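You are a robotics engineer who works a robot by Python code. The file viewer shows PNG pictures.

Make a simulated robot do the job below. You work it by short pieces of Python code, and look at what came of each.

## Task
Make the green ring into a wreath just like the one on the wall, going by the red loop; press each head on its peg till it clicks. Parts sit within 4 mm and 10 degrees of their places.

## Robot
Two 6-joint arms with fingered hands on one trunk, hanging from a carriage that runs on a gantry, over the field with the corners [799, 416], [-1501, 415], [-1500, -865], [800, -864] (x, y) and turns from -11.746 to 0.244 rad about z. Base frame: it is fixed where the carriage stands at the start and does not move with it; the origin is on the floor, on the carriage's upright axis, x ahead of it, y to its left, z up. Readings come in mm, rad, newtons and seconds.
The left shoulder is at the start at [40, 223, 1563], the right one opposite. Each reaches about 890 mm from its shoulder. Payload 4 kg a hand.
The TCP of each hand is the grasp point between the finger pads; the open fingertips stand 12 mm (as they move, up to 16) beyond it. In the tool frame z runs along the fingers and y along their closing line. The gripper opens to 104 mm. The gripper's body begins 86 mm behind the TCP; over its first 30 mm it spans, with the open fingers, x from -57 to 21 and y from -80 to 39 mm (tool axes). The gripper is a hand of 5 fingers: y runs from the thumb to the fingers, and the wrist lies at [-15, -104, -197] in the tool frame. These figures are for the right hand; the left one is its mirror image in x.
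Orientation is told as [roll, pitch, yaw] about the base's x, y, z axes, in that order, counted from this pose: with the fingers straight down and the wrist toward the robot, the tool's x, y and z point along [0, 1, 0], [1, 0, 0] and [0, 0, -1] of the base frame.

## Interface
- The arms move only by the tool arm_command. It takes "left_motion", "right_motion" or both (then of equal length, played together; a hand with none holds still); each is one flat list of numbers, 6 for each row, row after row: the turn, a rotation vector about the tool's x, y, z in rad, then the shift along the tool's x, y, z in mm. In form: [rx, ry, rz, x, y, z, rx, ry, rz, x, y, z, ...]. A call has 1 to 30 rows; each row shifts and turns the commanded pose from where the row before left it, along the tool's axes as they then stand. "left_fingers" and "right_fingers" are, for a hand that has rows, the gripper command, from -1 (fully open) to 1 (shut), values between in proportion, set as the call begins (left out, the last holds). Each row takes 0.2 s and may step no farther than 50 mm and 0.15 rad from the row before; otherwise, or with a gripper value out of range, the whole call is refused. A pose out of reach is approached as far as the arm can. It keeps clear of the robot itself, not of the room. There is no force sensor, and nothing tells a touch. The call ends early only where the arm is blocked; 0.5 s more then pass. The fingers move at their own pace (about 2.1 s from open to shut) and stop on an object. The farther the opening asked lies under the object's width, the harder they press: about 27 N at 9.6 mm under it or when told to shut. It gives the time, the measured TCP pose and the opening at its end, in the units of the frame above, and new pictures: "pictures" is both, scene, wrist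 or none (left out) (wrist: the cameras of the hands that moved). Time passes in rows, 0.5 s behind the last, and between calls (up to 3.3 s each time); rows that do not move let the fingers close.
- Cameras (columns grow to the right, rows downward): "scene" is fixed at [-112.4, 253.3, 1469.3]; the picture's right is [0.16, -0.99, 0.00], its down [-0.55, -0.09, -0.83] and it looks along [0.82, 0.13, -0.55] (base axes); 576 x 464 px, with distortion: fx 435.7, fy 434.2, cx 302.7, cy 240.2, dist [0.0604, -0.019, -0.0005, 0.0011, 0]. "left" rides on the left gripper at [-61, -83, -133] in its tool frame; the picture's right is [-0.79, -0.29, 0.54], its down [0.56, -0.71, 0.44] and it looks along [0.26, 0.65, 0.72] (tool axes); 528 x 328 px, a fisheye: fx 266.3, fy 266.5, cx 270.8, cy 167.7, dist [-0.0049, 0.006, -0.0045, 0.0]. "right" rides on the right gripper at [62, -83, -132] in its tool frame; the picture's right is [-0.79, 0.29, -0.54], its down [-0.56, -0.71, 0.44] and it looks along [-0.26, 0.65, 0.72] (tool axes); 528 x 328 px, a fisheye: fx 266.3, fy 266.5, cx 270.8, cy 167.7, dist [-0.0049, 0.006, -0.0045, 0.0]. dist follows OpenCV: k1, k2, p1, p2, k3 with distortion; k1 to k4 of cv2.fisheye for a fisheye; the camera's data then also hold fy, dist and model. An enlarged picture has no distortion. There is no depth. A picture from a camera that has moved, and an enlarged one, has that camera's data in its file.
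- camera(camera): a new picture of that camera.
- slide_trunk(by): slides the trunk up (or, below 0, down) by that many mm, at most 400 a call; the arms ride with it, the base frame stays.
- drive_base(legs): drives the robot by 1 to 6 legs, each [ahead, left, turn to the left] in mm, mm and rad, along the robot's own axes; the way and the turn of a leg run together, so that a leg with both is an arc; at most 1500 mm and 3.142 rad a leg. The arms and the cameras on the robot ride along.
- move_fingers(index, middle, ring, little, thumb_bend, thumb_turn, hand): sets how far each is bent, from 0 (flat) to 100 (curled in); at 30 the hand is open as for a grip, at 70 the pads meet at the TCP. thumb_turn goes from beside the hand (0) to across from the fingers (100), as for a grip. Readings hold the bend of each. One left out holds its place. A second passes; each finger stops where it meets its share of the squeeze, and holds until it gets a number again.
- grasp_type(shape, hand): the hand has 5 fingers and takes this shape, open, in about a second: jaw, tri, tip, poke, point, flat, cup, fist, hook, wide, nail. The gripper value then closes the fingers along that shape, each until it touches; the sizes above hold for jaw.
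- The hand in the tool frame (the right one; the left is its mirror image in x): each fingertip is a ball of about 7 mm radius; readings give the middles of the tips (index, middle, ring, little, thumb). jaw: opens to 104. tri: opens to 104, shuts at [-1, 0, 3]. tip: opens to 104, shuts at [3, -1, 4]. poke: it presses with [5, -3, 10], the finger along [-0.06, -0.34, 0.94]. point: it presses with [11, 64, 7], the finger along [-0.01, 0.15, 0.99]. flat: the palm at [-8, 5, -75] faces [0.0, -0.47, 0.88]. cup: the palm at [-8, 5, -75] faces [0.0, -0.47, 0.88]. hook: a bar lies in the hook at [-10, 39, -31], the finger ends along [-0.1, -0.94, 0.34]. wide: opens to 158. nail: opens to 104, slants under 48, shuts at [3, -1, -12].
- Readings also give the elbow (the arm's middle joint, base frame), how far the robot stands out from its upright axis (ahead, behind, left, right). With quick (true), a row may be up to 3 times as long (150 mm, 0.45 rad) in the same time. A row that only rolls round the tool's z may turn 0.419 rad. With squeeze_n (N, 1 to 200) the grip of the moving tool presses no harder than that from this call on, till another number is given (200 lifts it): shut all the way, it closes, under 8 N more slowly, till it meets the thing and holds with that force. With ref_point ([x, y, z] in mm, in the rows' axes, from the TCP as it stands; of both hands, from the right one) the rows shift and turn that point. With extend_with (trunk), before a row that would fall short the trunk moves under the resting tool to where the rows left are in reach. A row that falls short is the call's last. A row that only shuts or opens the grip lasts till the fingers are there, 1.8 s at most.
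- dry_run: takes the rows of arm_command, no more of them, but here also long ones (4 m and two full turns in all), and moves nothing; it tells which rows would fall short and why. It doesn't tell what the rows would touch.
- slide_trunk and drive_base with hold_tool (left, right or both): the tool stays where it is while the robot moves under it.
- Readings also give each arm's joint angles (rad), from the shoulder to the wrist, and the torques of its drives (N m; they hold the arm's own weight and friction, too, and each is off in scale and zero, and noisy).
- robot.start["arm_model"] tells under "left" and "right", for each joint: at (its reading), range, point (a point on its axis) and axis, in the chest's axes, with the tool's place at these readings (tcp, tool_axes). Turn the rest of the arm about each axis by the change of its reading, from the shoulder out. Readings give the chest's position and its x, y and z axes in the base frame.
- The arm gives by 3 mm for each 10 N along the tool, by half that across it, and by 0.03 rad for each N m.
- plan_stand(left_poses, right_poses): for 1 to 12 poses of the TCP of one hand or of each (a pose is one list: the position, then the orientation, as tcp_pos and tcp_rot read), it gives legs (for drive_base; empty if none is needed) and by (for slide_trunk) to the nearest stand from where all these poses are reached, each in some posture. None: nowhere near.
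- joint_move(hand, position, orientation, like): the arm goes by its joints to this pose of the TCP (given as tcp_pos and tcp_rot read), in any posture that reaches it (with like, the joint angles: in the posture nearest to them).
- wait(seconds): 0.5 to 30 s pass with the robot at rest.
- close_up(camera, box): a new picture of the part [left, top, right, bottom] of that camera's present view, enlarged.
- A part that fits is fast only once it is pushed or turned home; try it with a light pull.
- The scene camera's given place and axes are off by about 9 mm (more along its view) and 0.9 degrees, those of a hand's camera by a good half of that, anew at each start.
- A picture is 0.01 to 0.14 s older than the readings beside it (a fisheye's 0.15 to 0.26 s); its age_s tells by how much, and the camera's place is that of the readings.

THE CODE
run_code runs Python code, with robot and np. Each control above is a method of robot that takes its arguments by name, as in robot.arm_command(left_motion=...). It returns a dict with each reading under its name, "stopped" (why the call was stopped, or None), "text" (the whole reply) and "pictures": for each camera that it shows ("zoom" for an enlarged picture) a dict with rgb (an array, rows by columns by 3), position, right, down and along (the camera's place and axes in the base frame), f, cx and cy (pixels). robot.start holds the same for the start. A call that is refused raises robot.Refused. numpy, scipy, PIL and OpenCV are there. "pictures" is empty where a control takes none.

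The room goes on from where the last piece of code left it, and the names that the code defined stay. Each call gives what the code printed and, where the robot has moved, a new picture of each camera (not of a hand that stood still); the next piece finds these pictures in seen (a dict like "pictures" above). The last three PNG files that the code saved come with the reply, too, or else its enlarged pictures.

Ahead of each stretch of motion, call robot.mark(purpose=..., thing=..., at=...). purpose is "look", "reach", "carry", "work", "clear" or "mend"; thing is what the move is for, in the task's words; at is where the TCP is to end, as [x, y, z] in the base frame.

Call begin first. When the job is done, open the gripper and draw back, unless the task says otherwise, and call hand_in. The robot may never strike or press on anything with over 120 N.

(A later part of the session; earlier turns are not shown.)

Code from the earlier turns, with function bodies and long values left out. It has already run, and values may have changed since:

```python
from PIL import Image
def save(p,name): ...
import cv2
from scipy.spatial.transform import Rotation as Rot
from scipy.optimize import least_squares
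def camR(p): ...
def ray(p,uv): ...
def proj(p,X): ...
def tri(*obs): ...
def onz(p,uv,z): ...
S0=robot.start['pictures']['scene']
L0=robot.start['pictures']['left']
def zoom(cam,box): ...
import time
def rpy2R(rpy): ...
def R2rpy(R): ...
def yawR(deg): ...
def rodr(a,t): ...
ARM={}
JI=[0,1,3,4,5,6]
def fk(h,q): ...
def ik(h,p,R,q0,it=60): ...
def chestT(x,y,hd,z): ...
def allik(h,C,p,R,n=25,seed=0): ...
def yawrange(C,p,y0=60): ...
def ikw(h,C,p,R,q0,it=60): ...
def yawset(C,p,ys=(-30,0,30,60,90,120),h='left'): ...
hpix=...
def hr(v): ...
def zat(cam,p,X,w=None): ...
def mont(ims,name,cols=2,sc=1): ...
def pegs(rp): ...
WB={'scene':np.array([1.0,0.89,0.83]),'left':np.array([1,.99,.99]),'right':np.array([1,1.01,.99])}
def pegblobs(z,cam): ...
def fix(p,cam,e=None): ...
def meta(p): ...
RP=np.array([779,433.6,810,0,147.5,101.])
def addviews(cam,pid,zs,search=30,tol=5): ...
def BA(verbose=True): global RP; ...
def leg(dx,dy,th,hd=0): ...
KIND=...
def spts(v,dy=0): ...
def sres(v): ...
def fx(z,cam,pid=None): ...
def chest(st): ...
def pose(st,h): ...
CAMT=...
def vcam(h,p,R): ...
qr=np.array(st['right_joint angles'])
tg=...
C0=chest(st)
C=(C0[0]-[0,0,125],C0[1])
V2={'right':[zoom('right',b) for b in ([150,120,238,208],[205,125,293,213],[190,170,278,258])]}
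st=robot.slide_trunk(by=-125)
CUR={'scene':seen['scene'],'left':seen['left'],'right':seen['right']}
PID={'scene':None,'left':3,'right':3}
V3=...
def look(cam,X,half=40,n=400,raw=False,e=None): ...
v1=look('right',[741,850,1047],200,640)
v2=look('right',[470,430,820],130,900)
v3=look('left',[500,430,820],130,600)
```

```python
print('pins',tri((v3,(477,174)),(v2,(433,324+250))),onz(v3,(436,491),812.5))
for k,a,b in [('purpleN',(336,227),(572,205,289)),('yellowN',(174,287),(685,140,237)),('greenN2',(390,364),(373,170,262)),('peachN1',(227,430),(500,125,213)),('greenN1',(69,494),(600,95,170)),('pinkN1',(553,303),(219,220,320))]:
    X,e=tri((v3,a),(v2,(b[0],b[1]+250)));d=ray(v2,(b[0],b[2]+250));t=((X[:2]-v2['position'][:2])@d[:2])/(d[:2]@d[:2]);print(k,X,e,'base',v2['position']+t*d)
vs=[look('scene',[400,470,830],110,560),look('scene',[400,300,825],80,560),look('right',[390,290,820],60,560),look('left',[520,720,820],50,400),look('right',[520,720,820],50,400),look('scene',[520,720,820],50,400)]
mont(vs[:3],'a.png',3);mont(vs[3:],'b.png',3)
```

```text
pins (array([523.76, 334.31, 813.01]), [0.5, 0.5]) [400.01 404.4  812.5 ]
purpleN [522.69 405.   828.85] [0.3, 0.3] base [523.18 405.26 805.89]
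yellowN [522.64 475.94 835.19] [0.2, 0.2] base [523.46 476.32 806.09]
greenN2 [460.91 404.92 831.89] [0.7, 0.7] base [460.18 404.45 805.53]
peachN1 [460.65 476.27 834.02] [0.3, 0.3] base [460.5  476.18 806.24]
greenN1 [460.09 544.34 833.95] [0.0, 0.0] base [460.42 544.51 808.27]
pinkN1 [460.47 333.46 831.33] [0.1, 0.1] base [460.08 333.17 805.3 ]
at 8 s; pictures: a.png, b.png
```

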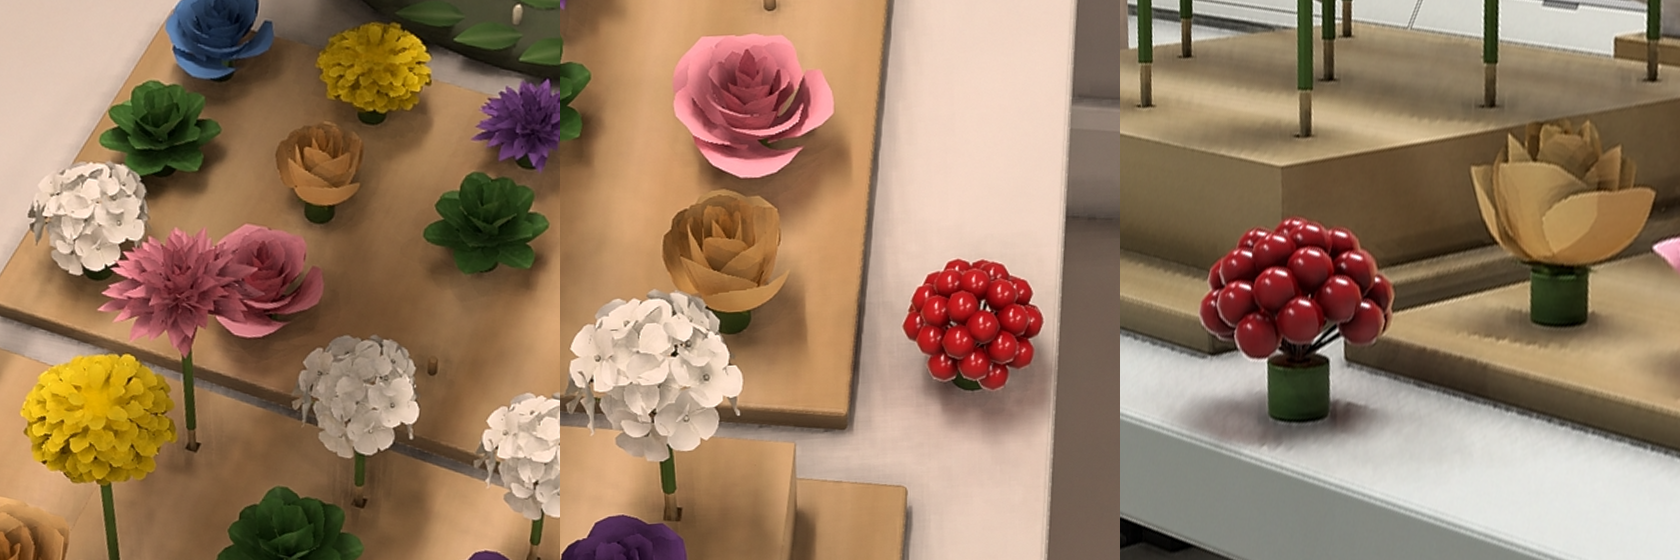

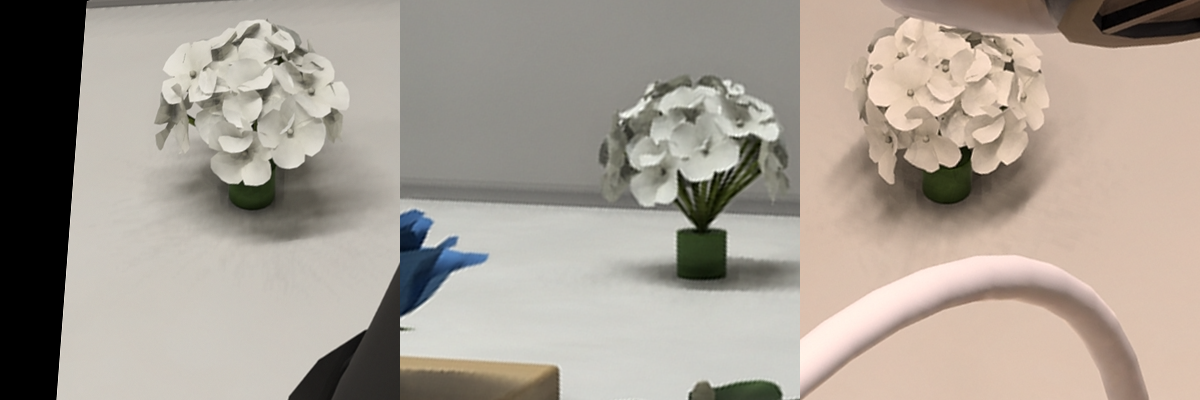

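```python
SR=6.2
def stemcontour(v,B,ax=(0,0,1),h=9):
    B=np.array(B,float);ax=np.array(ax,float);ax/=np.linalg.norm(ax)
    a=B-v['position'];r=np.cross(a,ax);r/=np.linalg.norm(r);fw=np.cross(ax,r)
    P=[];N=[]
    for s in(-1,1):
        for z in np.linspace(.5,h,12):P.append(B+s*SR*r+z*ax);N.append(s*r)
    for t in np.linspace(-1.15,1.15,14):
        n=np.sin(t)*r-np.cos(t)*fw;P.append(B+SR*n);N.append(n*.5-ax*abs(np.cos(t)))
    P=np.array(P);u=proj(v,P);n=proj(v,P+np.array(N))-u;n/=np.linalg.norm(n,axis=1,keepdims=True)
    return u,n
def stemfit(v,B,rng=7,ax=(0,0,1),h=9):
    im=cv2.GaussianBlur(v['rgb'].astype(np.float32)/WB[v['cam']].astype(np.float32),(0,0),.3/v['mm']);L=np.log(im+12)
    u,n=stemcontour(v,B,ax,h);k=.6/v['mm']
    gr=((im[...,1]>im[...,0]*1.12)&(im[...,1]>im[...,2]*1.3)&(im[...,1]<105)).astype(np.float32)
    def sc(g):
        p=u[None]+g[:,None]
        f=lambda I,q:cv2.remap(I,q[...,0].astype(np.float32),q[...,1].astype(np.float32),cv2.INTER_LINEAR)
        d=f(L,p+k*n)-f(L,p-k*n);e=np.sqrt(np.linalg.norm(d,axis=2)+1e-3)*np.where(d.sum(2)>0,1,.6)
        return (e*(.35+.65*f(gr,p-2*k*n))).mean(1)
    s=np.arange(-rng,rng+.01,.3)/v['mm'];g=np.array(np.meshgrid(s,s)).reshape(2,-1).T;g0=g[sc(g).argmax()]
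    s=np.arange(-.4,.41,.05)/v['mm'];g=g0+np.array(np.meshgrid(s,s)).reshape(2,-1).T;S=sc(g);g0=g[S.argmax()]
    return proj(v,B)+g0,u+g0,float(S.max())
def ann(v,pts=(),col=(255,0,255),im=None,gam=.7):
    if im is None: im=(255*(v['rgb']/255.)**gam).astype(np.uint8)
    for p in np.reshape(pts,(-1,2)):cv2.circle(im,(int(round(p[0]*16)),int(round(p[1]*16))),14,col,-1,cv2.LINE_AA,4)
    return im
def stem3d(B,cams,rng=7,half=35,zfix=None,ax=(0,0,1)):
    obs=[];ims=[];B=np.array(B,float)
    for c in cams:
        v=look(c,B+[0,0,14],half,350);uv,ct,s=stemfit(v,B,rng,ax);obs.append((v,uv));ims.append(ann(v,ct[::2]))
        print('  ',c,'off',(uv-proj(v,B))*v['mm'],'score',round(s,2))
    return obs,ims
HEAD={'purpleN':[523,405,805.5],'yellowN':[523,476,805.5],'blueN':[523,547,805.5],'greenN2':[460.5,404.7,805.5],'peachN1':[460.6,476.2,805.5],'greenN1':[460.2,545,805.5],'pinkN1':[460.4,333.4,805.5],
'peachN2':[398,333.5,805.5],'pinkN2':[398,476,805.5],'whiteN':[398,547,805.5]}
print(tri((vs[3],(252,196)),(vs[4],(302,274)),(vs[5],(147,190))),tri((vs[1],(413,372)),(vs[2],(179,414))),tri((vs[1],(173,318)),(vs[2],(439,319))))
HEAD['whiteL']=tri((vs[3],(252,196)),(vs[4],(302,274)),(vs[5],(147,190)))[0];HEAD['redNL']=tri((vs[1],(413,372)),(vs[2],(179,414)))[0]
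ims=[]
for k,cams in [('whiteL',['right','left','scene']),('peachN1',['right','scene']),('peachN2',['right','scene']),('redNL',['right'])]:
    print(k);obs,im=stem3d(HEAD[k],cams,4);ims+=im
    if len(obs)>1:print(tri(*obs))
mont(ims,'a.png',4)
```

```text
(array([537.94, 749.66, 796.81]), [0.5, 0.5, 0.2]) (array([391.62, 260.06, 796.54]), [0.3, 0.3]) (array([398.56, 331.04, 805.66]), [0.1, 0.1])
whiteL
   right off [0.1 0. ] score 1.37
   left off [-0.2  0.6] score 0.7
   scene off [-0.25 -0.3 ] score 0.85
(array([537.9 , 749.76, 796.66]), [0.2, 0.6, 0.4])
peachN1
   right off [-0.65 -1.45] score 0.66
   scene off [-0.5  0.1] score 0.61
(array([459.54, 476.4 , 806.67]), [0.2, 0.2])
peachN2
   right off [-1.65  0.65] score 1.13
   scene off [ 1.45 -0.35] score 0.41
(array([398.12, 331.68, 805.5 ]), [0.6, 0.6])
redNL
   right off [-0.45  0.05] score 1.3
at 8 s; pictures: a.png
```

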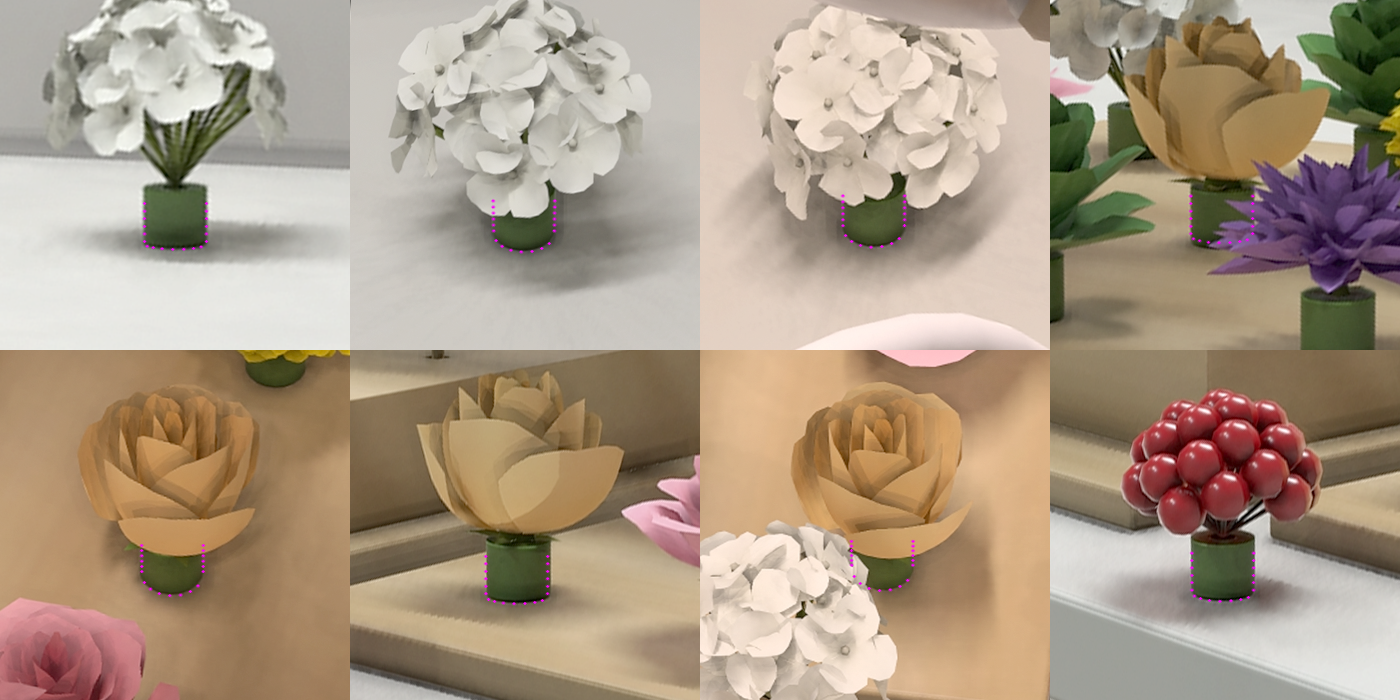

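```python
p,R=pose(st,'left')
v=look('right',p+[0,0,20],100,800);im=ann(v,proj(v,p+np.array(st['left_fingertips'])@R.T),gam=.8);im=ann(v,proj(v,[p,p+R@CAMT['left'][0]]),(0,255,255),im)
v_=look('scene',p+[-40,0,60],120,800);im2=ann(v_,proj(v_,p+np.array(st['left_fingertips'])@R.T),gam=.8);im2=ann(v_,proj(v_,[p,p+R@CAMT['left'][0]]),(0,255,255),im2)
mont([im,im2],'a.png',2,.9)
```

```text
at 8 s; pictures: a.png
```

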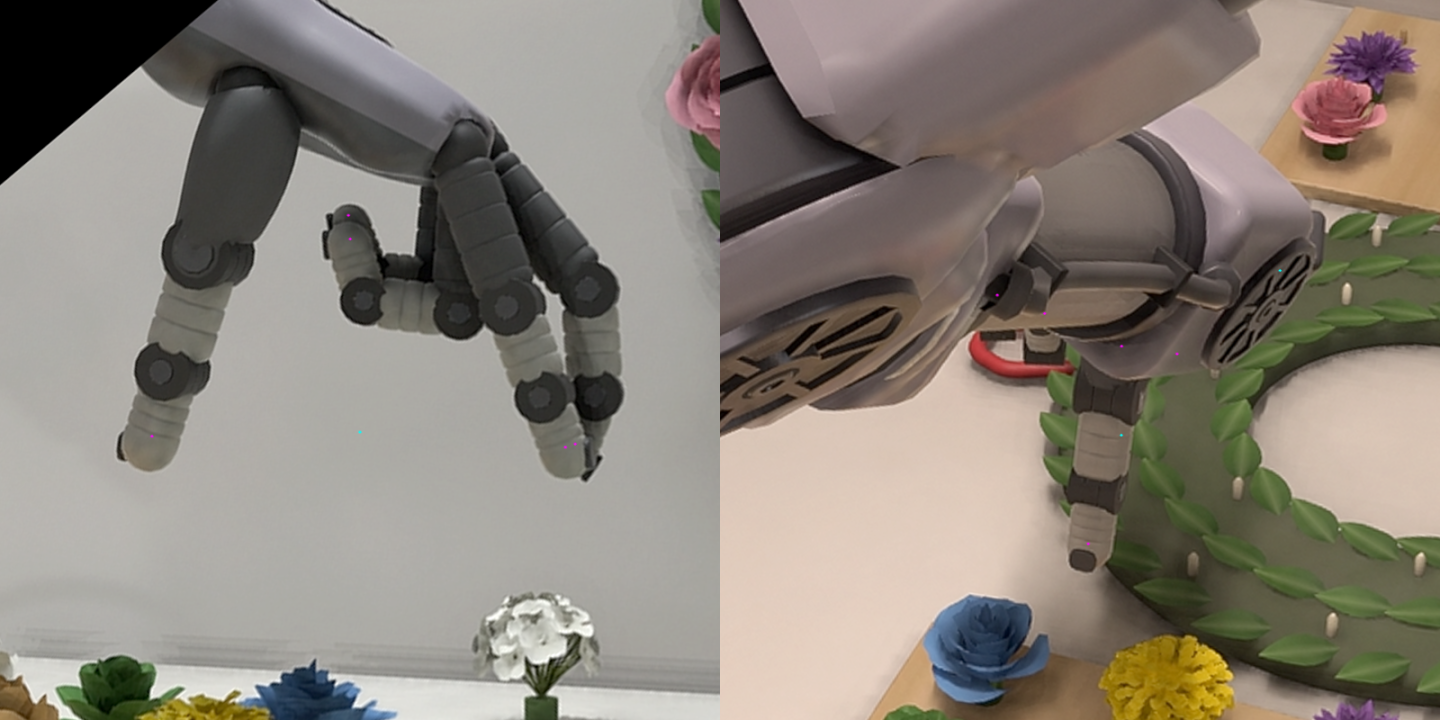

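```python
s0=fx(S0,'scene');l0=fx(L0,'left',0)
TALL=[tri((s0,a),(l0,b))[0] for a,b in[((214,364),(359,253)),((256,380),(419,223)),((297,386),(467,187)),((202,396),(387,308)),((246,418),(449,275)),((290,422),(500,234))]]
print(np.array(TALL))
def hr(v):
    c=v[:3];n=np.array([np.sin(v[4]),np.cos(v[4]),0]);d=ray(s0,hpix);t=((c-s0['position'])@n)/(d@n);X=s0['position']+d*t[:,None]
    return np.r_[np.linalg.norm(X-c,axis=1)-v[3],(c[2]-v[3]-825)*.5]
HO=least_squares(hr,[250,560,940,110,0]).x;print(HO)
HEAD['peachN2']=[398.1,331.6,805.5];HEAD['peachN1']=[460.2,476.3,805.8];HEAD={k:np.array(v,float) for k,v in HEAD.items()}
RAD=dict(peach=18.5,red=20,white=24,green=23.5,pink=24,purple=22.5,yellow=23.5,blue=23);TOP=dict(peach=44,red=39,white=50,green=40,pink=42,purple=34,yellow=39,blue=42)
GZ=dict(peach=28,red=24,white=31,green=24,pink=26,purple=23,yellow=26)
def kind(n): return [k for k in RAD if n.startswith(k)][0]
def handspheres(gap):
    y=gap/2+7;S=[]
    for x,s in((0,-1),(-10,1),(10,1)):
        for dz,dy,r in((4,0,8),(-5,1,8.5),(-14,3,10.5),(-28,5,10),(-42,6,12),(-60,3,13)):S.append((x,s*(y+dy),dz,r))
    for x,dz in((28,0),(47,-8)):
        for yy,zz in((-6,-55),(-4,-36),(12,-34),(28,-35),(30,-55),(30,-70)):S.append((x,yy,zz+dz,11))
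    for yy,zz,r in((28,-80,13),(0,-90,16),(-25,-103,20),(-50,-118,24)):
        for x in(-22+r,18,58-r):S.append((x,yy,zz,r))
    S+=[(0,-35,-80,17),(15,-75,-155,45),(15,-104,-197,55),(-61,-83,-133,26),(-35,-85,-145,25)]
    return np.array(S,float)
def obstacles():
    O=[(*t,27) for t in TALL]+[(HO[0]+HO[3]*np.cos(a),HO[1],HO[2]+HO[3]*np.sin(a),6) for a in np.linspace(0,2*np.pi,60)]
    return np.array(O,float)
OB=obstacles()
def clear(p,R,gap,heads):
    S=handspheres(gap);c=p+S[:,:3]@R.T;r=S[:,3]
    d1=(np.linalg.norm(c[:,None]-OB[:,:3],axis=2)-r[:,None]-OB[:,3]).min()
    d1=min(d1,(1128-c[:,0]-r).min())
    d2=99
    for k,b in heads:
        dh=np.maximum(np.hypot(*(c[:,:2]-b[:2]).T)-RAD[k],0);dv=np.maximum(c[:,2]-b[2]-TOP[k]+6,0)
        d2=min(d2,(np.hypot(dh,dv)-r).min())
    return d1,d2
def reach(C,p,yw):
    hd=np.arctan2(C[1][1,0],C[1][0,0]);rg=ARM['left']['rng']
    q,ok=ikw('left',C,p,yawR(yw),[-0.17,0.4,0,1.69,0,-1.01,np.radians(yw)-hd],30)
    return ok and np.minimum(q-rg[:,0],rg[:,1]-q)[JI].min()>.06 and q[5]<-.25
def table(B,k,heads,C,extra,ys=range(-60,166,15)):
    p=np.array(B)+[0,0,GZ[k]+4];s=''
    for y in ys:
        d1,d2=clear(p,yawR(y),2*RAD[k]+extra,heads)
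        s+=' %3d%s%s'%(min(d2,99),'!' if d1<5 else ('?' if d1<15 else ' '),' ' if reach(C,p,y) and reach(C,p+[0,0,70],y) else 'x')
    return s
PLAN=[('peachN1',15),('peachN2',16),('redNL',17),('whiteL',0),('greenN1',1),('yellowN',2),('pinkN2',3),('purpleN',4),('greenN2',5),('whiteN',6),('pinkN1',7)]
def showplan(PLAN,left,placed,C):
    print(' '*14+''.join(' %3d  '%y for y in range(-60,166,15)));left=dict(left);placed=list(placed);P=pegs(RP)-[0,0,5.5]
    for n,k in PLAN:
        B=left.pop(n);print('%-14s'%n+table(B,kind(n),[(kind(a),b) for a,b in left.items()],C,10))
        print('%-14s'%('  peg %d'%k)+table(P[k],kind(n),[(KIND[j],P[j]) for j in placed],C,8));placed.append(k)
showplan(PLAN,HEAD,[],chest(st))
```

```text
[[305.15 467.37 927.97]
 [304.3  401.87 904.05]
 [305.2  337.11 901.7 ]
 [246.47 465.99 927.95]
 [243.56 401.93 894.89]
 [244.94 336.76 898.95]]
[253.41 569.49 929.38 104.06   0.  ]
               -60   -45   -30   -15     0    15    30    45    60    75    90   105   120   135   150   165  
peachN1          8     5?    0!x   0?x  -1 x   0 x   0     5     5     4     6     4     5     3    -1 x  -3 x
  peg 15        99    99    99    99    99    99    99    99    99    99    99    99    99    99    99    99 x
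peachN2         12 x   4 x  -1 x  -3 x   0 x  -2 x  -1?x   3?   10?   14?   13?   16!   22!   13!    6 x   0 x
  peg 16        36    37    32    31    29    27    28    24    23    24    23    24    28    35    43 x  52 x
redNL           30?   29    26 x  23 x  24 x  31 x  29 x  31    29    30 x  35 x  43 x  51 x  61 x  64    55 x
  peg 17        23    22    26    32    37    31    28    26    24    24    25    21    21    21    21 x  24 x
whiteL          99 x  99 x  99 x  99 x  99 x  99 x  99    99    99    99    99    99    99 x  99 x  99 x  99 x
  peg 0         40 x  50 x  60    60    50    41    32    27    25    27    32    40    41    37    36 x  34 x
greenN1         13!    3!   -2!   -8!x -10!x  -6!x  -4?    1    11    11    10     8     8    -1    -9   -10 x
  peg 1         -8    -7     0    -1    -7    -9    -7    -9    -4    -1    -7    -8    -6     0     9     8  
yellowN          5    12    20    25    24    22    19     9     3     0     3     0     3     9    19 x  29 x
  peg 2          8     0    -8    -8    -8    -8    -7    -3    -4    -4     1     9    17     8     0 x  -7 x
pinkN2           7!x  16!x  20!x  18!x  17!x  15!x  12!x   7!x   0!x  -3!    0?   -3?    0!    7!   17?   27 x
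  peg 3         -5    -8    -8    -8    -8    -3     5    -1    -5    -2    -4    -3     2    -4    -8 x  -8 x
purpleN         21    11     3    -2    -4    -2     3    11    21    20    19    17    11     2    -3 x  -6 x
  peg 4         -2     4    12    11     1    -6    -8    -8    -8    -8    -5    -3    -5    -3     3 x  12 x
greenN2          1     8    18 x  28 x  38    37    27    17     8     2     0     2     9    17    24 x  23 x
  peg 5          0     0     3    -3    -8    -8    -8    -8    -8     0     2    -2    -2    -1    -2 x   1 x
whiteN          52!   54!x  54!x  52!x  54!x  52!x  54!x  60!x  68!x  78!x  88!   88!   78!   68!   60!   55! 
  peg 6         -6     1    -2    -1     4    12    15     6    -2    -8    -8    -8    -8    -7    -2 x  -3 x
pinkN1          99    99    99    99    99    99    99    99    99    99    99    99    99    99    99 x  99 x
  peg 7         20    11     1    -5    -8    -5     1    11    15    13    13    11    10     1    -6   -10 x
at 8 s; pictures: none, as the robot has not moved
```

```python
PLAN=[('whiteL',0),('greenN2',1),('yellowN',2),('pinkN1',3),('purpleN',4),('peachN1',15),('greenN1',5),('peachN2',16),('whiteN',6),('pinkN2',7),('redNL',17)]
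showplan(PLAN,HEAD,[],chest(st))
def leanR(yw,ln): return yawR(yw)@rodr([0,1,0],np.radians(ln))
for n in('whiteN','pinkN2','greenN1','peachN2'):
  for ln in(0,10,20,-15):
    print(n,ln,[int(clear(HEAD[n]+[0,0,GZ[kind(n)]+4],leanR(y,ln),58,[])[0]) for y in range(-120,181,15)])
print(list(range(-120,181,15)),leanR(90,20)[:,2])
```

```text
-60   -45   -30   -15     0    15    30    45    60    75    90   105   120   135   150   165  
whiteL          99 x  99 x  99 x  99 x  99 x  99 x  99    99    99    99    99    99    99 x  99 x  99 x  99 x
  peg 0         99 x  99 x  99    99    99    99    99    99    99    99    99    99    99    99    99 x  99 x
greenN2          1     4    -2 x  -4 x  -1    -4    -2     4     6     2     0     2     6    13     5 x   0 x
  peg 1         10     9     8    -1    -7    -9    -7    -9    -4     4    13    24    33    27    18     8  
yellowN          5    12     6     0    -2     0     7     9     3     0     3     0     3     6     0 x  -3 x
  peg 2         23    23    21    17     8     0    -4    -3    -4    -4     1     9    18    28    35 x  26 x
pinkN1          27    17     7     0    -2     0     5    14    23    21    20    18    17     7     0 x  -3 x
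  peg 3         12    22    24    23    21    14     5    -1    -5    -2    -4    -3     3    12    21 x  31 x
purpleN         29    28    31    38    44    37    33    31    29    27    31    28    27    28    27 x  30 x
  peg 4         -2     4    13    19    18    17    15    10     1    -4    -5    -3    -5    -3     3 x  12 x
peachN1         12    13?    5!x   0?x  -1 x   0 x   5    10     5     4     6     4     5     3    -1 x  -3 x
  peg 15        -6     0    -1    -6    -8    -6     0     3    -4    -8    -8    -7    -8    -8    -8    -8 x
greenN1         13!    3!   -2!   -8!x -10!x  -6!x  -4?    1    11    11    10     8     8    -1    -9   -10 x
  peg 5          0     0     3    10    19    27    27    25    20    10     2    -2    -2    -1    -2 x   1 x
peachN2         14 x  20 x  27 x  35 x  43 x  39 x  31?x  24?   18?   14?   13?   16!   22!   29!   37 x  38 x
  peg 16         0    -6    -8    -8    -4     2    -3    -7    -6    -2     4    -2    -7    -8    -8 x  -8 x
whiteN           3!   10!x  19!x  29!x  38!x  38!x  29!x  19!x  11!x   4!x   2!    4!   11!   19!   29!   28! 
  peg 6          8     1    -2    -1     4    12    21    28    27    25    16     7     0    -4    -2 x  -3 x
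pinkN2          71!x  67!x  64!x  67!x  72!x  70!x  72!x  70!x  72!x  78!   86?   95?   99!   99!   95?   86 x
  peg 7         20    11     1    -5    -8    -5     1    11    15    13    13    11    10     1    -6   -10 x
redNL           99?   99    99 x  99 x  99 x  99 x  99 x  99    99    99 x  99 x  99 x  99 x  99 x  99    99 x
  peg 17       -10   -10    -5     3    -4    -8    -8    -7    -1    -7   -10   -10   -10    -4     1 x  -6 x
whiteN 0 [18, 18, 13, 6, 0, -11, -23, -38, -46, -23, -22, -11, -17, -10, -11, -8, -5, -8, -4, -8, -4]
whiteN 10 [2, 3, -4, -10, -16, -28, -44, -42, -19, -8, -4, -2, -3, -3, -7, -13, -5, -1, -7, -4, -11]
whiteN 20 [-10, -9, -19, -17, -26, -47, -44, -31, -22, 1, 7, 5, 4, 3, 0, -6, -6, -2, -1, -8, -8]
whiteN -15 [41, 41, 34, 20, 5, -7, -9, -14, -17, -46, -42, -13, -14, -9, -10, -12, -14, -6, -7, -2, 7]
pinkN2 0 [4, -21, -16, -10, -17, -31, -27, -7, -2, -7, -7, -8, -1, 4, 8, 9, 3, 3, 10, 22, 22]
pinkN2 10 [-8, -16, -18, -21, -33, -24, -11, -4, -6, -1, 1, 8, 18, 23, 23, 22, 15, 11, 13, 19, 23]
pinkN2 20 [-4, -15, -30, -46, -30, -29, -15, -14, -6, 4, 14, 26, 35, 34, 34, 34, 27, 21, 20, 21, 25]
pinkN2 -15 [37, 15, -3, -10, -7, -14, -33, -52, -32, -3, -15, -25, -32, -21, -13, -6, -4, 2, 9, 13, 22]
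greenN1 0 [73, 67, 42, 16, -9, -20, -5, -12, -19, -6, 14, 27, 37, 41, 39, 34, 35, 44, 50, 51, 50]
greenN1 10 [60, 58, 30, 2, -21, -19, -16, -18, -1, 21, 37, 49, 55, 55, 52, 46, 44, 47, 53, 51, 49]
greenN1 20 [48, 47, 26, 2, -20, -28, -28, -4, 23, 35, 51, 66, 63, 63, 60, 54, 52, 52, 55, 52, 49]
greenN1 -15 [91, 91, 71, 49, 27, 7, -3, 1, -8, -34, -33, -6, 12, 21, 22, 20, 29, 45, 48, 51, 54]
peachN2 0 [33, 27, 21, 15, 19, 17, 18, 15, 14, 15, 11, 14, 12, 7, 9, 3, 0, 4, 14, 13, 14]
peachN2 10 [19, 3, 3, 2, 11, 8, 13, 13, 16, 20, 23, 27, 21, 18, 18, 13, 9, 9, 15, 15, 14]
peachN2 20 [-3, -17, -12, -3, -2, -1, 6, 12, 20, 28, 36, 32, 28, 26, 26, 21, 16, 15, 19, 19, 14]
peachN2 -15 [48, 58, 48, 38, 31, 31, 21, 14, 7, 2, 0, -7, -10, -8, -11, -15, -13, 1, 8, 13, 15]
[-120, -105, -90, -75, -60, -45, -30, -15, 0, 15, 30, 45, 60, 75, 90, 105, 120, 135, 150, 165, 180] [-0.34  0.   -0.94]
at 8 s; pictures: none, as the robot has not moved
```

```python
YS=np.arange(-65,166,5);Cn=chest(st);PB=pegs(RP)-[0,0,5.5]
def pairclear(B,k,others,extra,ln=0):
    p=np.array(B)+[0,0,GZ[k]+4];return np.array([[clear(p,leanR(y,ln),2*RAD[k]+extra,[o])[1] for y in YS] for o in others])
def bestorder(items,PC,OKy,pre,cap=14):
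    n=len(items);best={0:(0,[])}
    for m in range(1<<n):
        if m not in best:continue
        for i in range(n):
            if m>>i&1:continue
            pres=[j for j in range(n) if m>>j&1]
            c=np.minimum(pre[i],PC[i][pres].min(0)) if pres else pre[i].copy()
            c=np.where(OKy[i],c,-50);a=np.minimum(c,cap).argmax();cc=min(c[a],cap);cost=best[m][0]+np.exp(-cc/4)
            if (m|1<<i) not in best or cost<best[m|1<<i][0]:best[m|1<<i]=(cost,best[m][1]+[(items[i],int(c.max()),YS[c>=min(c.max(),cap)-3].tolist())])
    return best[(1<<n)-1]
t0=time.time()
items=[0,1,2,3,4,5,6,7,15,16,17]
PC=[pairclear(PB[k],KIND[k],[(KIND[j],PB[j]) for j in items],8) for k in items]
OKy=[np.array([reach(Cn,PB[k]+[0,0,30],y) and reach(Cn,PB[k]+[0,0,95],y) for y in YS]) for k in items]
c,o=bestorder(items,PC,OKy,[np.full(len(YS),99.)]*len(items));print(c,time.time()-t0)
for x in o:print(x)
```

```text
0.3321712176455035 7.27666974067688
(0, 99, [-30, -25, -20, -15, -10, -5, 0, 5, 10, 15, 20, 25, 30, 35, 40, 45, 50, 55, 60, 65, 70, 75, 80, 85, 90, 95, 100, 105, 110, 115, 120, 125, 130])
(1, 33, [90, 95, 100, 105, 110, 115, 120, 125, 130, 135, 140, 145, 150, 155, 160])
(4, 99, [-65, -60, -55, -50, -45, -40, -35, -30, -25, -20, -15, -10, -5, 0, 5, 10, 15, 20, 25, 30, 35, 40, 45, 50, 55, 60, 65, 70, 75, 80, 85, 90, 95, 100, 105, 110, 115, 120, 125, 130, 135])
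(16, 25, [-55, -50, -45, -40, -35, -30, -25, -20, -15, -10, -5, 105, 110, 115, 120, 125, 130, 135])
(3, 18, [40, 45, 50, 55, 60, 65])
(15, 21, [-20, -15, -10, -5, 0, 5, 10, 15, 20, 25, 30])
(2, 14, [120, 125, 130])
(5, 27, [-10, -5, 0, 5, 10, 15, 20, 25, 30, 35, 40, 45, 50, 55, 60, 65, 70])
(17, 22, [-65, -60, -55, -50, -45, -40, -35, -30, 85, 90, 95, 100, 105, 110, 115, 120, 125, 130])
(6, 18, [15, 20, 25, 30, 35])
(7, 24, [-65, -60, -55, -50, -45, 45, 50, 55, 60, 65, 70, 75, 80, 85, 90, 95, 100, 105, 110])
at 8 s; pictures: none, as the robot has not moved
```

```python
from scipy.spatial.transform import Slerp
CP={h:pose(st,h) for h in('left','right')};CP['left']=(CP['left'][0],yawR(np.degrees(.198)))
NP=[3];LOG=[]
def rows_from(h,poses):
    p,R=CP[h];out=[]
    for p2,R2 in poses:
        out+=list(Rot.from_matrix(R.T@R2).as_rotvec())+list(R.T@(p2-p));p,R=p2,R2
    return [float(x) for x in out]
def curve(h,wps,blend=25,vmax=42,vend=8,vstart=12,acc=14):
    """wps: list of (pos,R); rounded corners, eased rows"""
    P=[CP[h][0]]+[np.array(w[0],float) for w in wps];Rs=[CP[h][1]]+[w[1] for w in wps]
    seg=[max(np.linalg.norm(P[i+1]-P[i]),(Rot.from_matrix(Rs[i].T@Rs[i+1]).magnitude())*vmax/.135,1e-3) for i in range(len(wps))]
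    s=np.r_[0,np.cumsum(seg)];L=s[-1];sl=Slerp(s,Rot.from_matrix(Rs));PA=np.array(P)
    def at(t):
        w=min(blend,t,L-t);tt=np.clip(t+np.linspace(-w,w,15),0,L)
        return np.array([np.interp(tt,s,PA[:,i]).mean() for i in range(3)]),sl(tt).mean().as_matrix()
    g=np.linspace(0,L,400);v=np.minimum(vmax,np.minimum(np.sqrt(vstart**2+2*acc*g),np.sqrt(vend**2+2*acc*(L-g))))
    T=np.r_[0,np.cumsum(np.diff(g)/((v[1:]+v[:-1])/2))];n=max(1,int(np.ceil(T[-1])))
    return [at(np.interp(T[-1]*(i+1)/n,T,g)) for i in range(n)]
def refresh(cams=('scene','left','right')):
    for c in cams:CUR[c]=robot.camera(camera=c)['pictures'][c]
def play(h,poses,gap=None,sq=None,quiet=False,**kw):
    global st
    for i in range(0,len(poses),30):
        ps=poses[i:i+30];a={h+'_motion':rows_from(h,ps)}
        if gap is not None and i==0:a[h+'_fingers']=float(np.clip(1-gap/52,-1,1))
        if sq is not None and i==0:a['squeeze_n']=sq
        st=robot.arm_command(**a,**kw);CP[h]=ps[-1]
        if st['stopped']:print('STOPPED',st['stopped']);print(st['text']);CP[h]=pose(st,h);raise RuntimeError('stopped')
    NP[0]+=1;PID[h]=NP[0];refresh((h,))
    p,R=pose(st,h);LOG.append((h,CP[h],p,R,st[h+'_finger_gap'],st[h+'_fingertips'],st[h+'_joint torques']))
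    if not quiet:print('t',st['time'],'tcp',p,'err',p-CP[h][0],np.degrees(Rot.from_matrix(R@CP[h][1].T).as_rotvec()),'gap',st[h+'_finger_gap'],'chest z',st['chest position'][2])
def check(h,poses):
    C=chest(st);q=np.array(st[h+'_joint angles']);rg=ARM[h]['rng'];mm=9;j6=9;dq=0
    for p,R in poses:
        q2,ok=ikw(h,C,p,R,q,30)
        if not ok:return 'FAIL at %s'%p
        dq=max(dq,np.abs(q2-q).max());q=q2;mm=min(mm,np.minimum(q-rg[:,0],rg[:,1]-q)[JI].min());j6=min(j6,abs(q[5]))
    return 'ok rows %d margin %.2f j6 %.2f dq %.2f'%(len(poses),mm,j6,dq)
B=HEAD['purpleN'];ps=curve('left',[(B+[0,0,72],yawR(60))]);print(check('left',ps))
print(robot.dry_run(left_motion=rows_from('left',ps))['text'])
robot.mark(purpose='reach',thing='purple head',at=list(B+[0,0,27]))
play('left',ps,gap=58);print(st['left_fingertips'],st['left_joint angles'])
```

```text
ok rows 9 margin 0.43 j6 0.48 dq 0.12
every row is in reach
left fingertips at the last pose, as now bent (base frame): [[561.0, 451.0, 874.0], [543.0, 462.0, 873.0], [497.0, 413.0, 932.0], [481.0, 418.0, 939.0], [493.0, 354.0, 876.0]]
t 10.8 tcp [522.4 406.  878.6] err [-0.6  1.   1.1] [ 0.15 -0.09 -0.18] gap 57.3 chest z 1437.6
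[[-8.7, 35.2, 4.5], [10.4, 36.1, 3.9], [26.2, -7.1, -54.8], [42.5, -9.9, -60.0], [-0.1, -37.5, 3.2]] [-0.59, 0.208, 0.0, 1.932, -0.429, -1.0, 1.168]
at 11 s; pictures: scene, left
```

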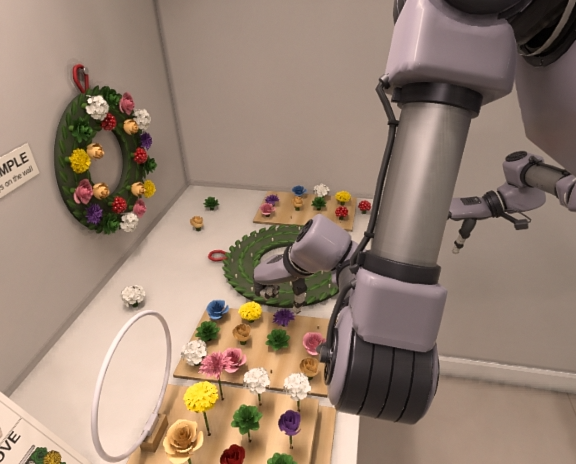

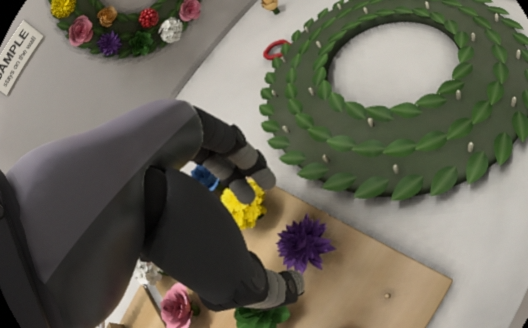

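```python
V4=[zoom('left',b) for b in ([265,20,385,140],[360,0,500,140],[275,95,395,205],[380,90,520,205])]
addviews('left',PID['left'],V4,search=4,tol=6);BA()
def tips(): p,R=pose(st,'left');return p+np.array(st['left_fingertips'])[[0,1,4]]@R.T
B=HEAD['purpleN'];ims=[]
for c in('right','scene','left'):
    v=look(c,B+[0,0,40],55,500);uv,ct,s=stemfit(v,B,3);print(c,(uv-proj(v,B))*v['mm'],s)
    im=ann(v,stemcontour(v,B)[0][::2]);ims.append(ann(v,proj(v,np.vstack([tips(),B+[0,0,23]])),(0,255,255),im))
mont(ims,'a.png',3)
```

```text
left 4 shift [0. 0. 0.] n 25
ring [739.39 435.01 818.71  -0.02 142.89  98.01] sd [0.6  0.54 1.9  0.09 0.22 0.16]
scene [-0.94  1.73 -9.49] [-0.68 -0.41  0.03] sd [1.65 1.99 2.15] [0.05 0.08 0.06]
left [ 1.34 -2.21  4.47] [ 0.38  0.76 -0.24] sd [1.08 1.19 1.65] [0.06 0.06 0.07]
right [ 0.6   1.62 -8.41] [ 0.32  0.05 -0.4 ] sd [1.6  1.06 1.28] [0.07 0.08 0.07]
{('scene', 0): (37, 0.16), ('right', 0): (29, 0.35), ('left', 0): (28, 0.32), ('left', 1): (27, 0.12), ('right', 1): (12, 0.09), ('right', 2): (23, 0.15), ('right', 3): (1, 0.13), ('left', 3): (22, 0.15), ('left', 4): (25, 0.14)}
right [-0.35  1.5 ] 1.2635395558256852
scene [ 1.  -1.3] 0.37685652544043713
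left [-2.7 -3. ] 0.23254433180193046
at 11 s; pictures: a.png
```

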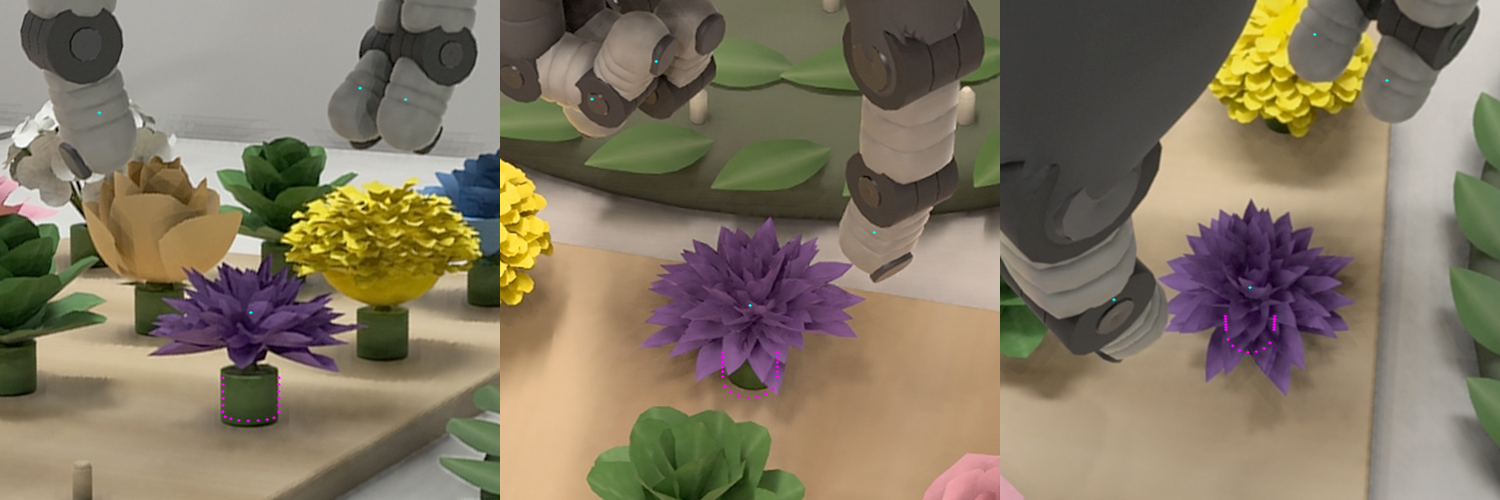

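```python
P=pegs(RP);ims=[]
for k in (3,4,5,6,7,16,17,15,1,0):
    v=look('right',P[k],12,240);b,m=pegblobs(v,'right');im=ann(v,proj(v,[P[k]+[0,0,d] for d in(-5.5,0,5.5)]));ims.append(im)
mont(ims,'a.png',5)
```

```text
at 11 s; pictures: a.png
```

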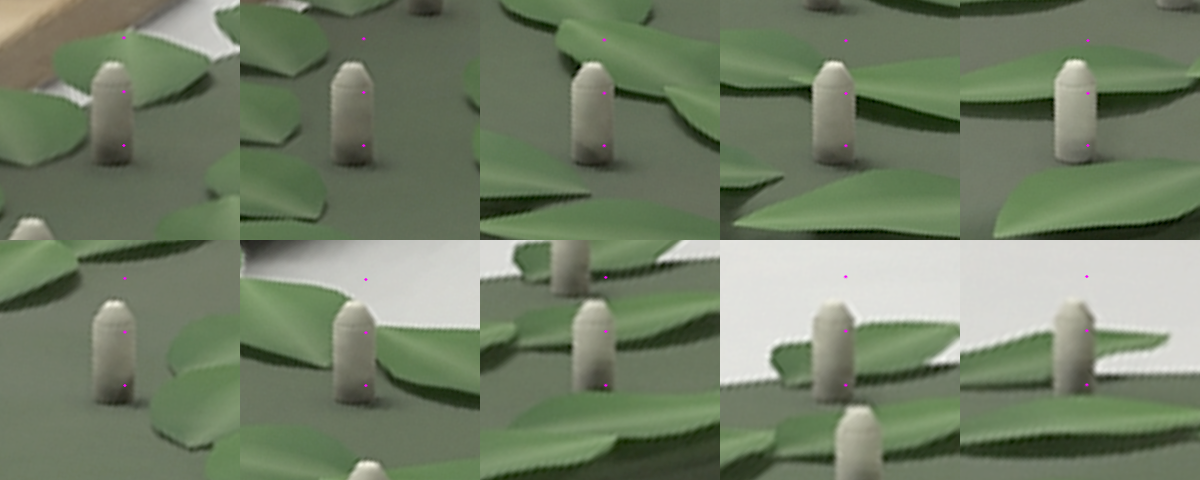

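```python
print(st['right_tcp_pos'],st['right_tcp_rot'],st['right_joint angles'],st['chest position'])
CAM={}
def setcam(c,p): CAM[c]=(np.array(p['position'],float),camR(p))
def wc(z,c):
    q=dict(z);q['position']=CAM[c][0];q['right'],q['down'],q['along']=CAM[c][1].T;return q
for c in CUR:setcam(c,fx(CUR[c],c,PID[c]))
RAW={}
def look(cam,X,half=40,n=400):
    X=np.array(X,float);f=wc(CUR[cam],cam);a=X-f['position'];D=np.linalg.norm(a);a/=D
    r=np.cross(a,[0,0,1]);r/=np.linalg.norm(r);d=np.cross(a,r)
    cs=proj(f,[X+half*(i*r+j*d) for i in(-1,0,1) for j in(-1,0,1)]);W,Hh=(576,464) if cam=='scene' else (528,328)
    lo=cs.min(0)-1;hi=cs.max(0)+1
    c=(lo+hi)/2;hw=np.maximum((hi-lo)/2,12);lo=np.maximum(c-hw,0);hi=np.minimum(c+hw,[W,Hh])
    z0=zoom(cam,[lo[0],lo[1],hi[0],hi[1]]);RAW[cam]=meta(z0);z=wc(z0,cam)
    v=dict(position=z['position'],right=r,down=d,along=a,f=n/2/half*D,cx=(n-1)/2,cy=(n-1)/2,X=X,cam=cam,mm=2*half/n,z=z)
    K=lambda p:np.array([[p['f'],0,p['cx']],[0,p['f'],p['cy']],[0,0,1]])
    v['rgb']=cv2.warpPerspective(z['rgb'],K(v)@camR(v).T@camR(z)@np.linalg.inv(K(z)),(n,n),flags=cv2.INTER_CUBIC)
    return v
PH=4.7
def pegcontour(v,B):
    B=np.array(B,float);a=B-v['position'];r=np.cross(a,[0,0,1]);r/=np.linalg.norm(r);fw=np.cross([0,0,1],r)
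    th=np.linspace(0,2*np.pi,24,endpoint=False);ci=np.outer(np.cos(th),r)+np.outer(np.sin(th),fw)
    pts=np.vstack([B+2.1*ci+[0,0,2.5],B+2.1*ci+[0,0,7.6],B+1.0*ci+[0,0,10]]);hull=cv2.convexHull(proj(v,pts).astype(np.float32))[:,0].astype(float)
    hull=np.vstack([hull,hull[:1]]);s=np.r_[0,np.cumsum(np.linalg.norm(np.diff(hull,axis=0),axis=1))];t=np.linspace(0,s[-1],50,endpoint=False)
    f=lambda t:np.c_[np.interp(t%s[-1],s,hull[:,0]),np.interp(t%s[-1],s,hull[:,1])]
    u=f(t);d=f(t+.5)-f(t-.5);n=np.c_[d[:,1],-d[:,0]];n/=np.linalg.norm(n,axis=1,keepdims=True)
    if ((u-u.mean(0))*n).sum()<0:n=-n
    dn=proj(v,B)-proj(v,B+[0,0,5]);dn/=np.linalg.norm(dn);keep=n@dn<.3
    return u[keep],n[keep]
def pegfit(v,B,rng=4):
    im=cv2.GaussianBlur(v['rgb'].astype(np.float32)/WB[v['cam']].astype(np.float32),(0,0),.2/v['mm']);L=np.log(im+12)
    F=np.ascontiguousarray((L[...,0]*1.5-L[...,1]*1.0).astype(np.float32));u,n=pegcontour(v,B);k=.5/v['mm']
    def sc(g):
        p=u[None]+g[:,None];f=lambda q:cv2.remap(F,q[...,0].astype(np.float32),q[...,1].astype(np.float32),cv2.INTER_LINEAR)
        d=f(p-k*n)-f(p+k*n);return np.where(d>0,np.sqrt(np.abs(d)),.3*np.sqrt(np.abs(d))).mean(1)
    s=np.arange(-rng,rng+.01,.2)/v['mm'];g=np.array(np.meshgrid(s,s)).reshape(2,-1).T;g0=g[sc(g).argmax()]
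    s=np.arange(-.3,.31,.04)/v['mm'];g=g0+np.array(np.meshgrid(s,s)).reshape(2,-1).T;S=sc(g);g0=g[S.argmax()]
    return proj(v,B)+g0,u+g0,float(S.max())
def pegbase(): return pegs(RP)-[0,0,PH]
def pegobs(c,ks,show=None,rng=3.5):
    out=[];ims=[];PB=pegbase()
    for k in ks:
        v=look(c,PB[k]+[0,0,5],12,160);uv,ct,s=pegfit(v,PB[k],rng);out.append((k,ray(v,uv),s,(uv-proj(v,PB[k]))*v['mm']));ims.append(ann(v,ct[::3]))
    if show:mont(ims,show,8)
    return out
o=pegobs('right',[0,1,2,3,4,5,6,7,8,14,15,16,17,18,13,20],'a.png')
for x in o:print(x[0],round(x[2],2),x[3])
```

```text
[809.7, 79.8, 865.3] [-0.002, -0.494, 1.748] [0.424, -0.15, 0.0, 0.927, 1.026, -1.377, -1.721] [342.7, -34.3, 1437.6]
0 0.36 [-0.48  0.92]
1 0.38 [-0.44  1.08]
2 0.27 [-0.32 -0.52]
3 0.53 [-0.6  -1.04]
4 0.56 [-0.64 -0.92]
5 0.66 [-0.64 -0.96]
6 0.74 [-0.52 -1.  ]
7 0.79 [-0.4  -1.12]
8 0.72 [-0.24 -1.32]
14 0.77 [-0.4  -1.44]
15 0.65 [-0.4 -1.2]
16 0.51 [-0.48 -1.04]
17 0.53 [-0.48 -0.92]
18 0.52 [-0.4   0.16]
13 0.3 [3.52 3.2 ]
20 0.23 [ 3.  -1.2]
at 11 s; pictures: a.png
```

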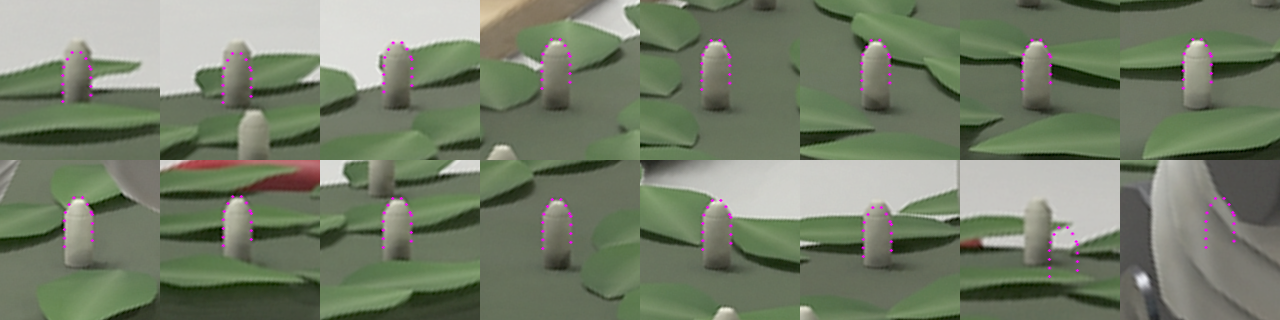

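```python
print(RAW['right']['position'],CUR['right']['position'],np.degrees(Rot.from_matrix(camR(RAW['right'])@camR(CUR['right']).T).as_rotvec()))
def resect(c,obs,sp=1.2,sr=.002,smin=.5):
    obs=[x for x in obs if x[2]>=smin];PB=pegbase();p0,R0_=CAM[c]
    def res(e):
        dR=Rot.from_rotvec(e[3:]*sr).as_matrix();p=p0+e[:3]*sp
        r=np.concatenate([np.cross(dR@d,PB[k]-p) for k,d,s,_ in obs])/.15
        return np.r_[np.sign(r)*np.sqrt(4*np.log1p(r*r/4)),e]
    e=least_squares(res,np.zeros(6),loss='linear');e=least_squares(res,e.x).x
    dR=Rot.from_rotvec(e[3:]*sr).as_matrix();CAM[c]=(p0+e[:3]*sp,dR@R0_)
    print(c,'moved',e[:3]*sp,np.degrees(e[3:]*sr),'res',np.array([np.linalg.norm(np.cross(dR@d,PB[k]-CAM[c][0])) for k,d,s,_ in obs]))
resect('right',[x for x in o if x[0]!=18])
o=pegobs('scene',[0,1,2,3,4,11,12,13,14,15,20],'a.png')
for x in o:print(x[0],round(x[2],2),x[3])
```

```text
[773.  -64.  941.2] [773.8 -65.1 944.4] [-0.03 -0.02  0.02]
right moved [ 0.7   0.88 -1.04] [-0.06  0.12  0.01] res [0.04 0.06 0.07 0.03 0.04 0.08 0.04 0.08 0.06 0.14]
0 0.69 [ 0.12 -0.24]
1 0.68 [ 0.12 -0.24]
2 0.63 [ 0.08 -0.2 ]
3 0.56 [0.16 1.44]
4 0.56 [ 0.12 -0.4 ]
11 0.56 [0.12 0.28]
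12 0.84 [ 0.12 -0.32]
13 0.76 [ 0.12 -0.32]
14 0.69 [ 0.24 -0.2 ]
15 0.06 [-3.52 -1.32]
20 0.69 [ 0.16 -0.12]
at 11 s; pictures: a.png
```

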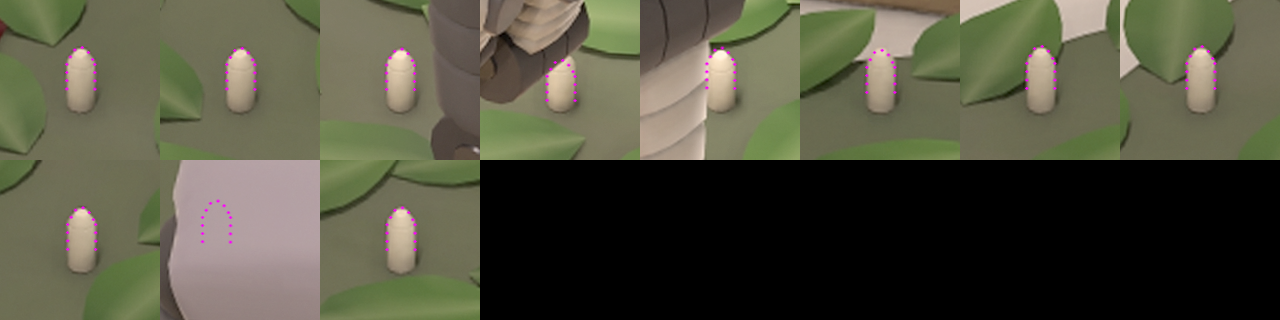

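```python
resect('scene',o,sp=.5,sr=.0005,smin=.6)
for k in HEAD:HEAD[k]=HEAD[k]+[0,-.8,.8]
obs,ims=stem3d(HEAD['purpleN'],['right'],4)
v=obs[0][0];print(onz(v,obs[0][1],806.3))
B=HEAD['purpleN'];d=ray(v,obs[0][1]);t=(B[1]-v['position'][1])/d[1];print(v['position']+t*d)
```

```text
scene moved [-0.02  0.04 -0.1 ] [-0.    0.01  0.01] res [0.02 0.02 0.04 0.08 0.08 0.11 0.12]
   right off [ 1.05 -0.15] score 1.24
[523.65 405.23 806.3 ]
[524.19 404.2  806.6 ]
at 11 s; pictures: 127_zoom.png
```

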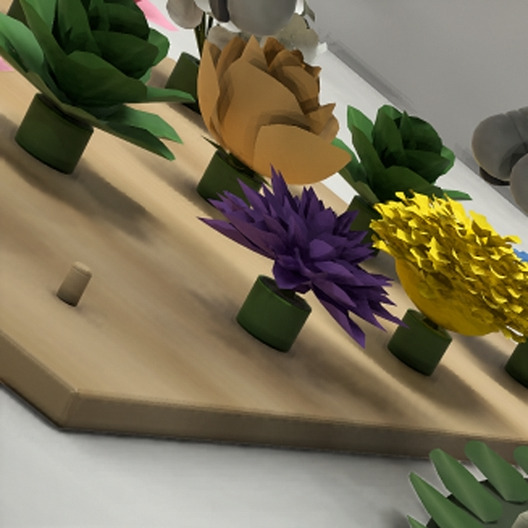

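```python
HEAD['purpleN']=np.array([523.9,404.5,806.5]);B=HEAD['purpleN']
OFF=np.array([-.4,.6,.7])   # true minus commanded, first guess
PC0=np.array([.4,-.7,0])
def grasp_pose(B,k,R): 
    return np.array(B)+[0,0,GZ[k]]-R@(PC0+[0,0,4])-OFF
R=yawR(60);g=grasp_pose(B,'purple',R)
play('left',curve('left',[(g,R)],vmax=20,vend=5))
va=[look(c,B+[0,0,22],45,450) for c in('right','scene','left') if not(c=='left' and setcam('left',fx(CUR['left'],'left')))]
play('left',[CP['left']],gap=0,sq=12);print(st['left_fingertips'],st['left_bend'])
vb=[look(c,B+[0,0,22],45,450) for c in('right','scene','left')]
mont([ann(v,stemcontour(v,B)[0][::3]) for v in va+vb],'a.png',3)
```

```text
t 11.8 tcp [522.9 405.3 833.5] err [-2.1   0.99  0.7 ] [ 0.05 -0.03 -0.3 ] gap 57.3 chest z 1437.6
t 12.9 tcp [522.9 405.4 833.8] err [-2.1   1.09  1.  ] [ 0.05 -0.03 -0.3 ] gap 43.4 chest z 1437.6
[[-8.7, 29.5, 4.4], [9.7, 28.9, 3.5], [26.3, -7.4, -57.5], [41.9, -10.2, -63.2], [0.3, -29.4, 3.0]] [53.0, 54.0, 96.0, 97.0, 53.0, 100.0]
at 13 s; pictures: scene, left, a.png
```

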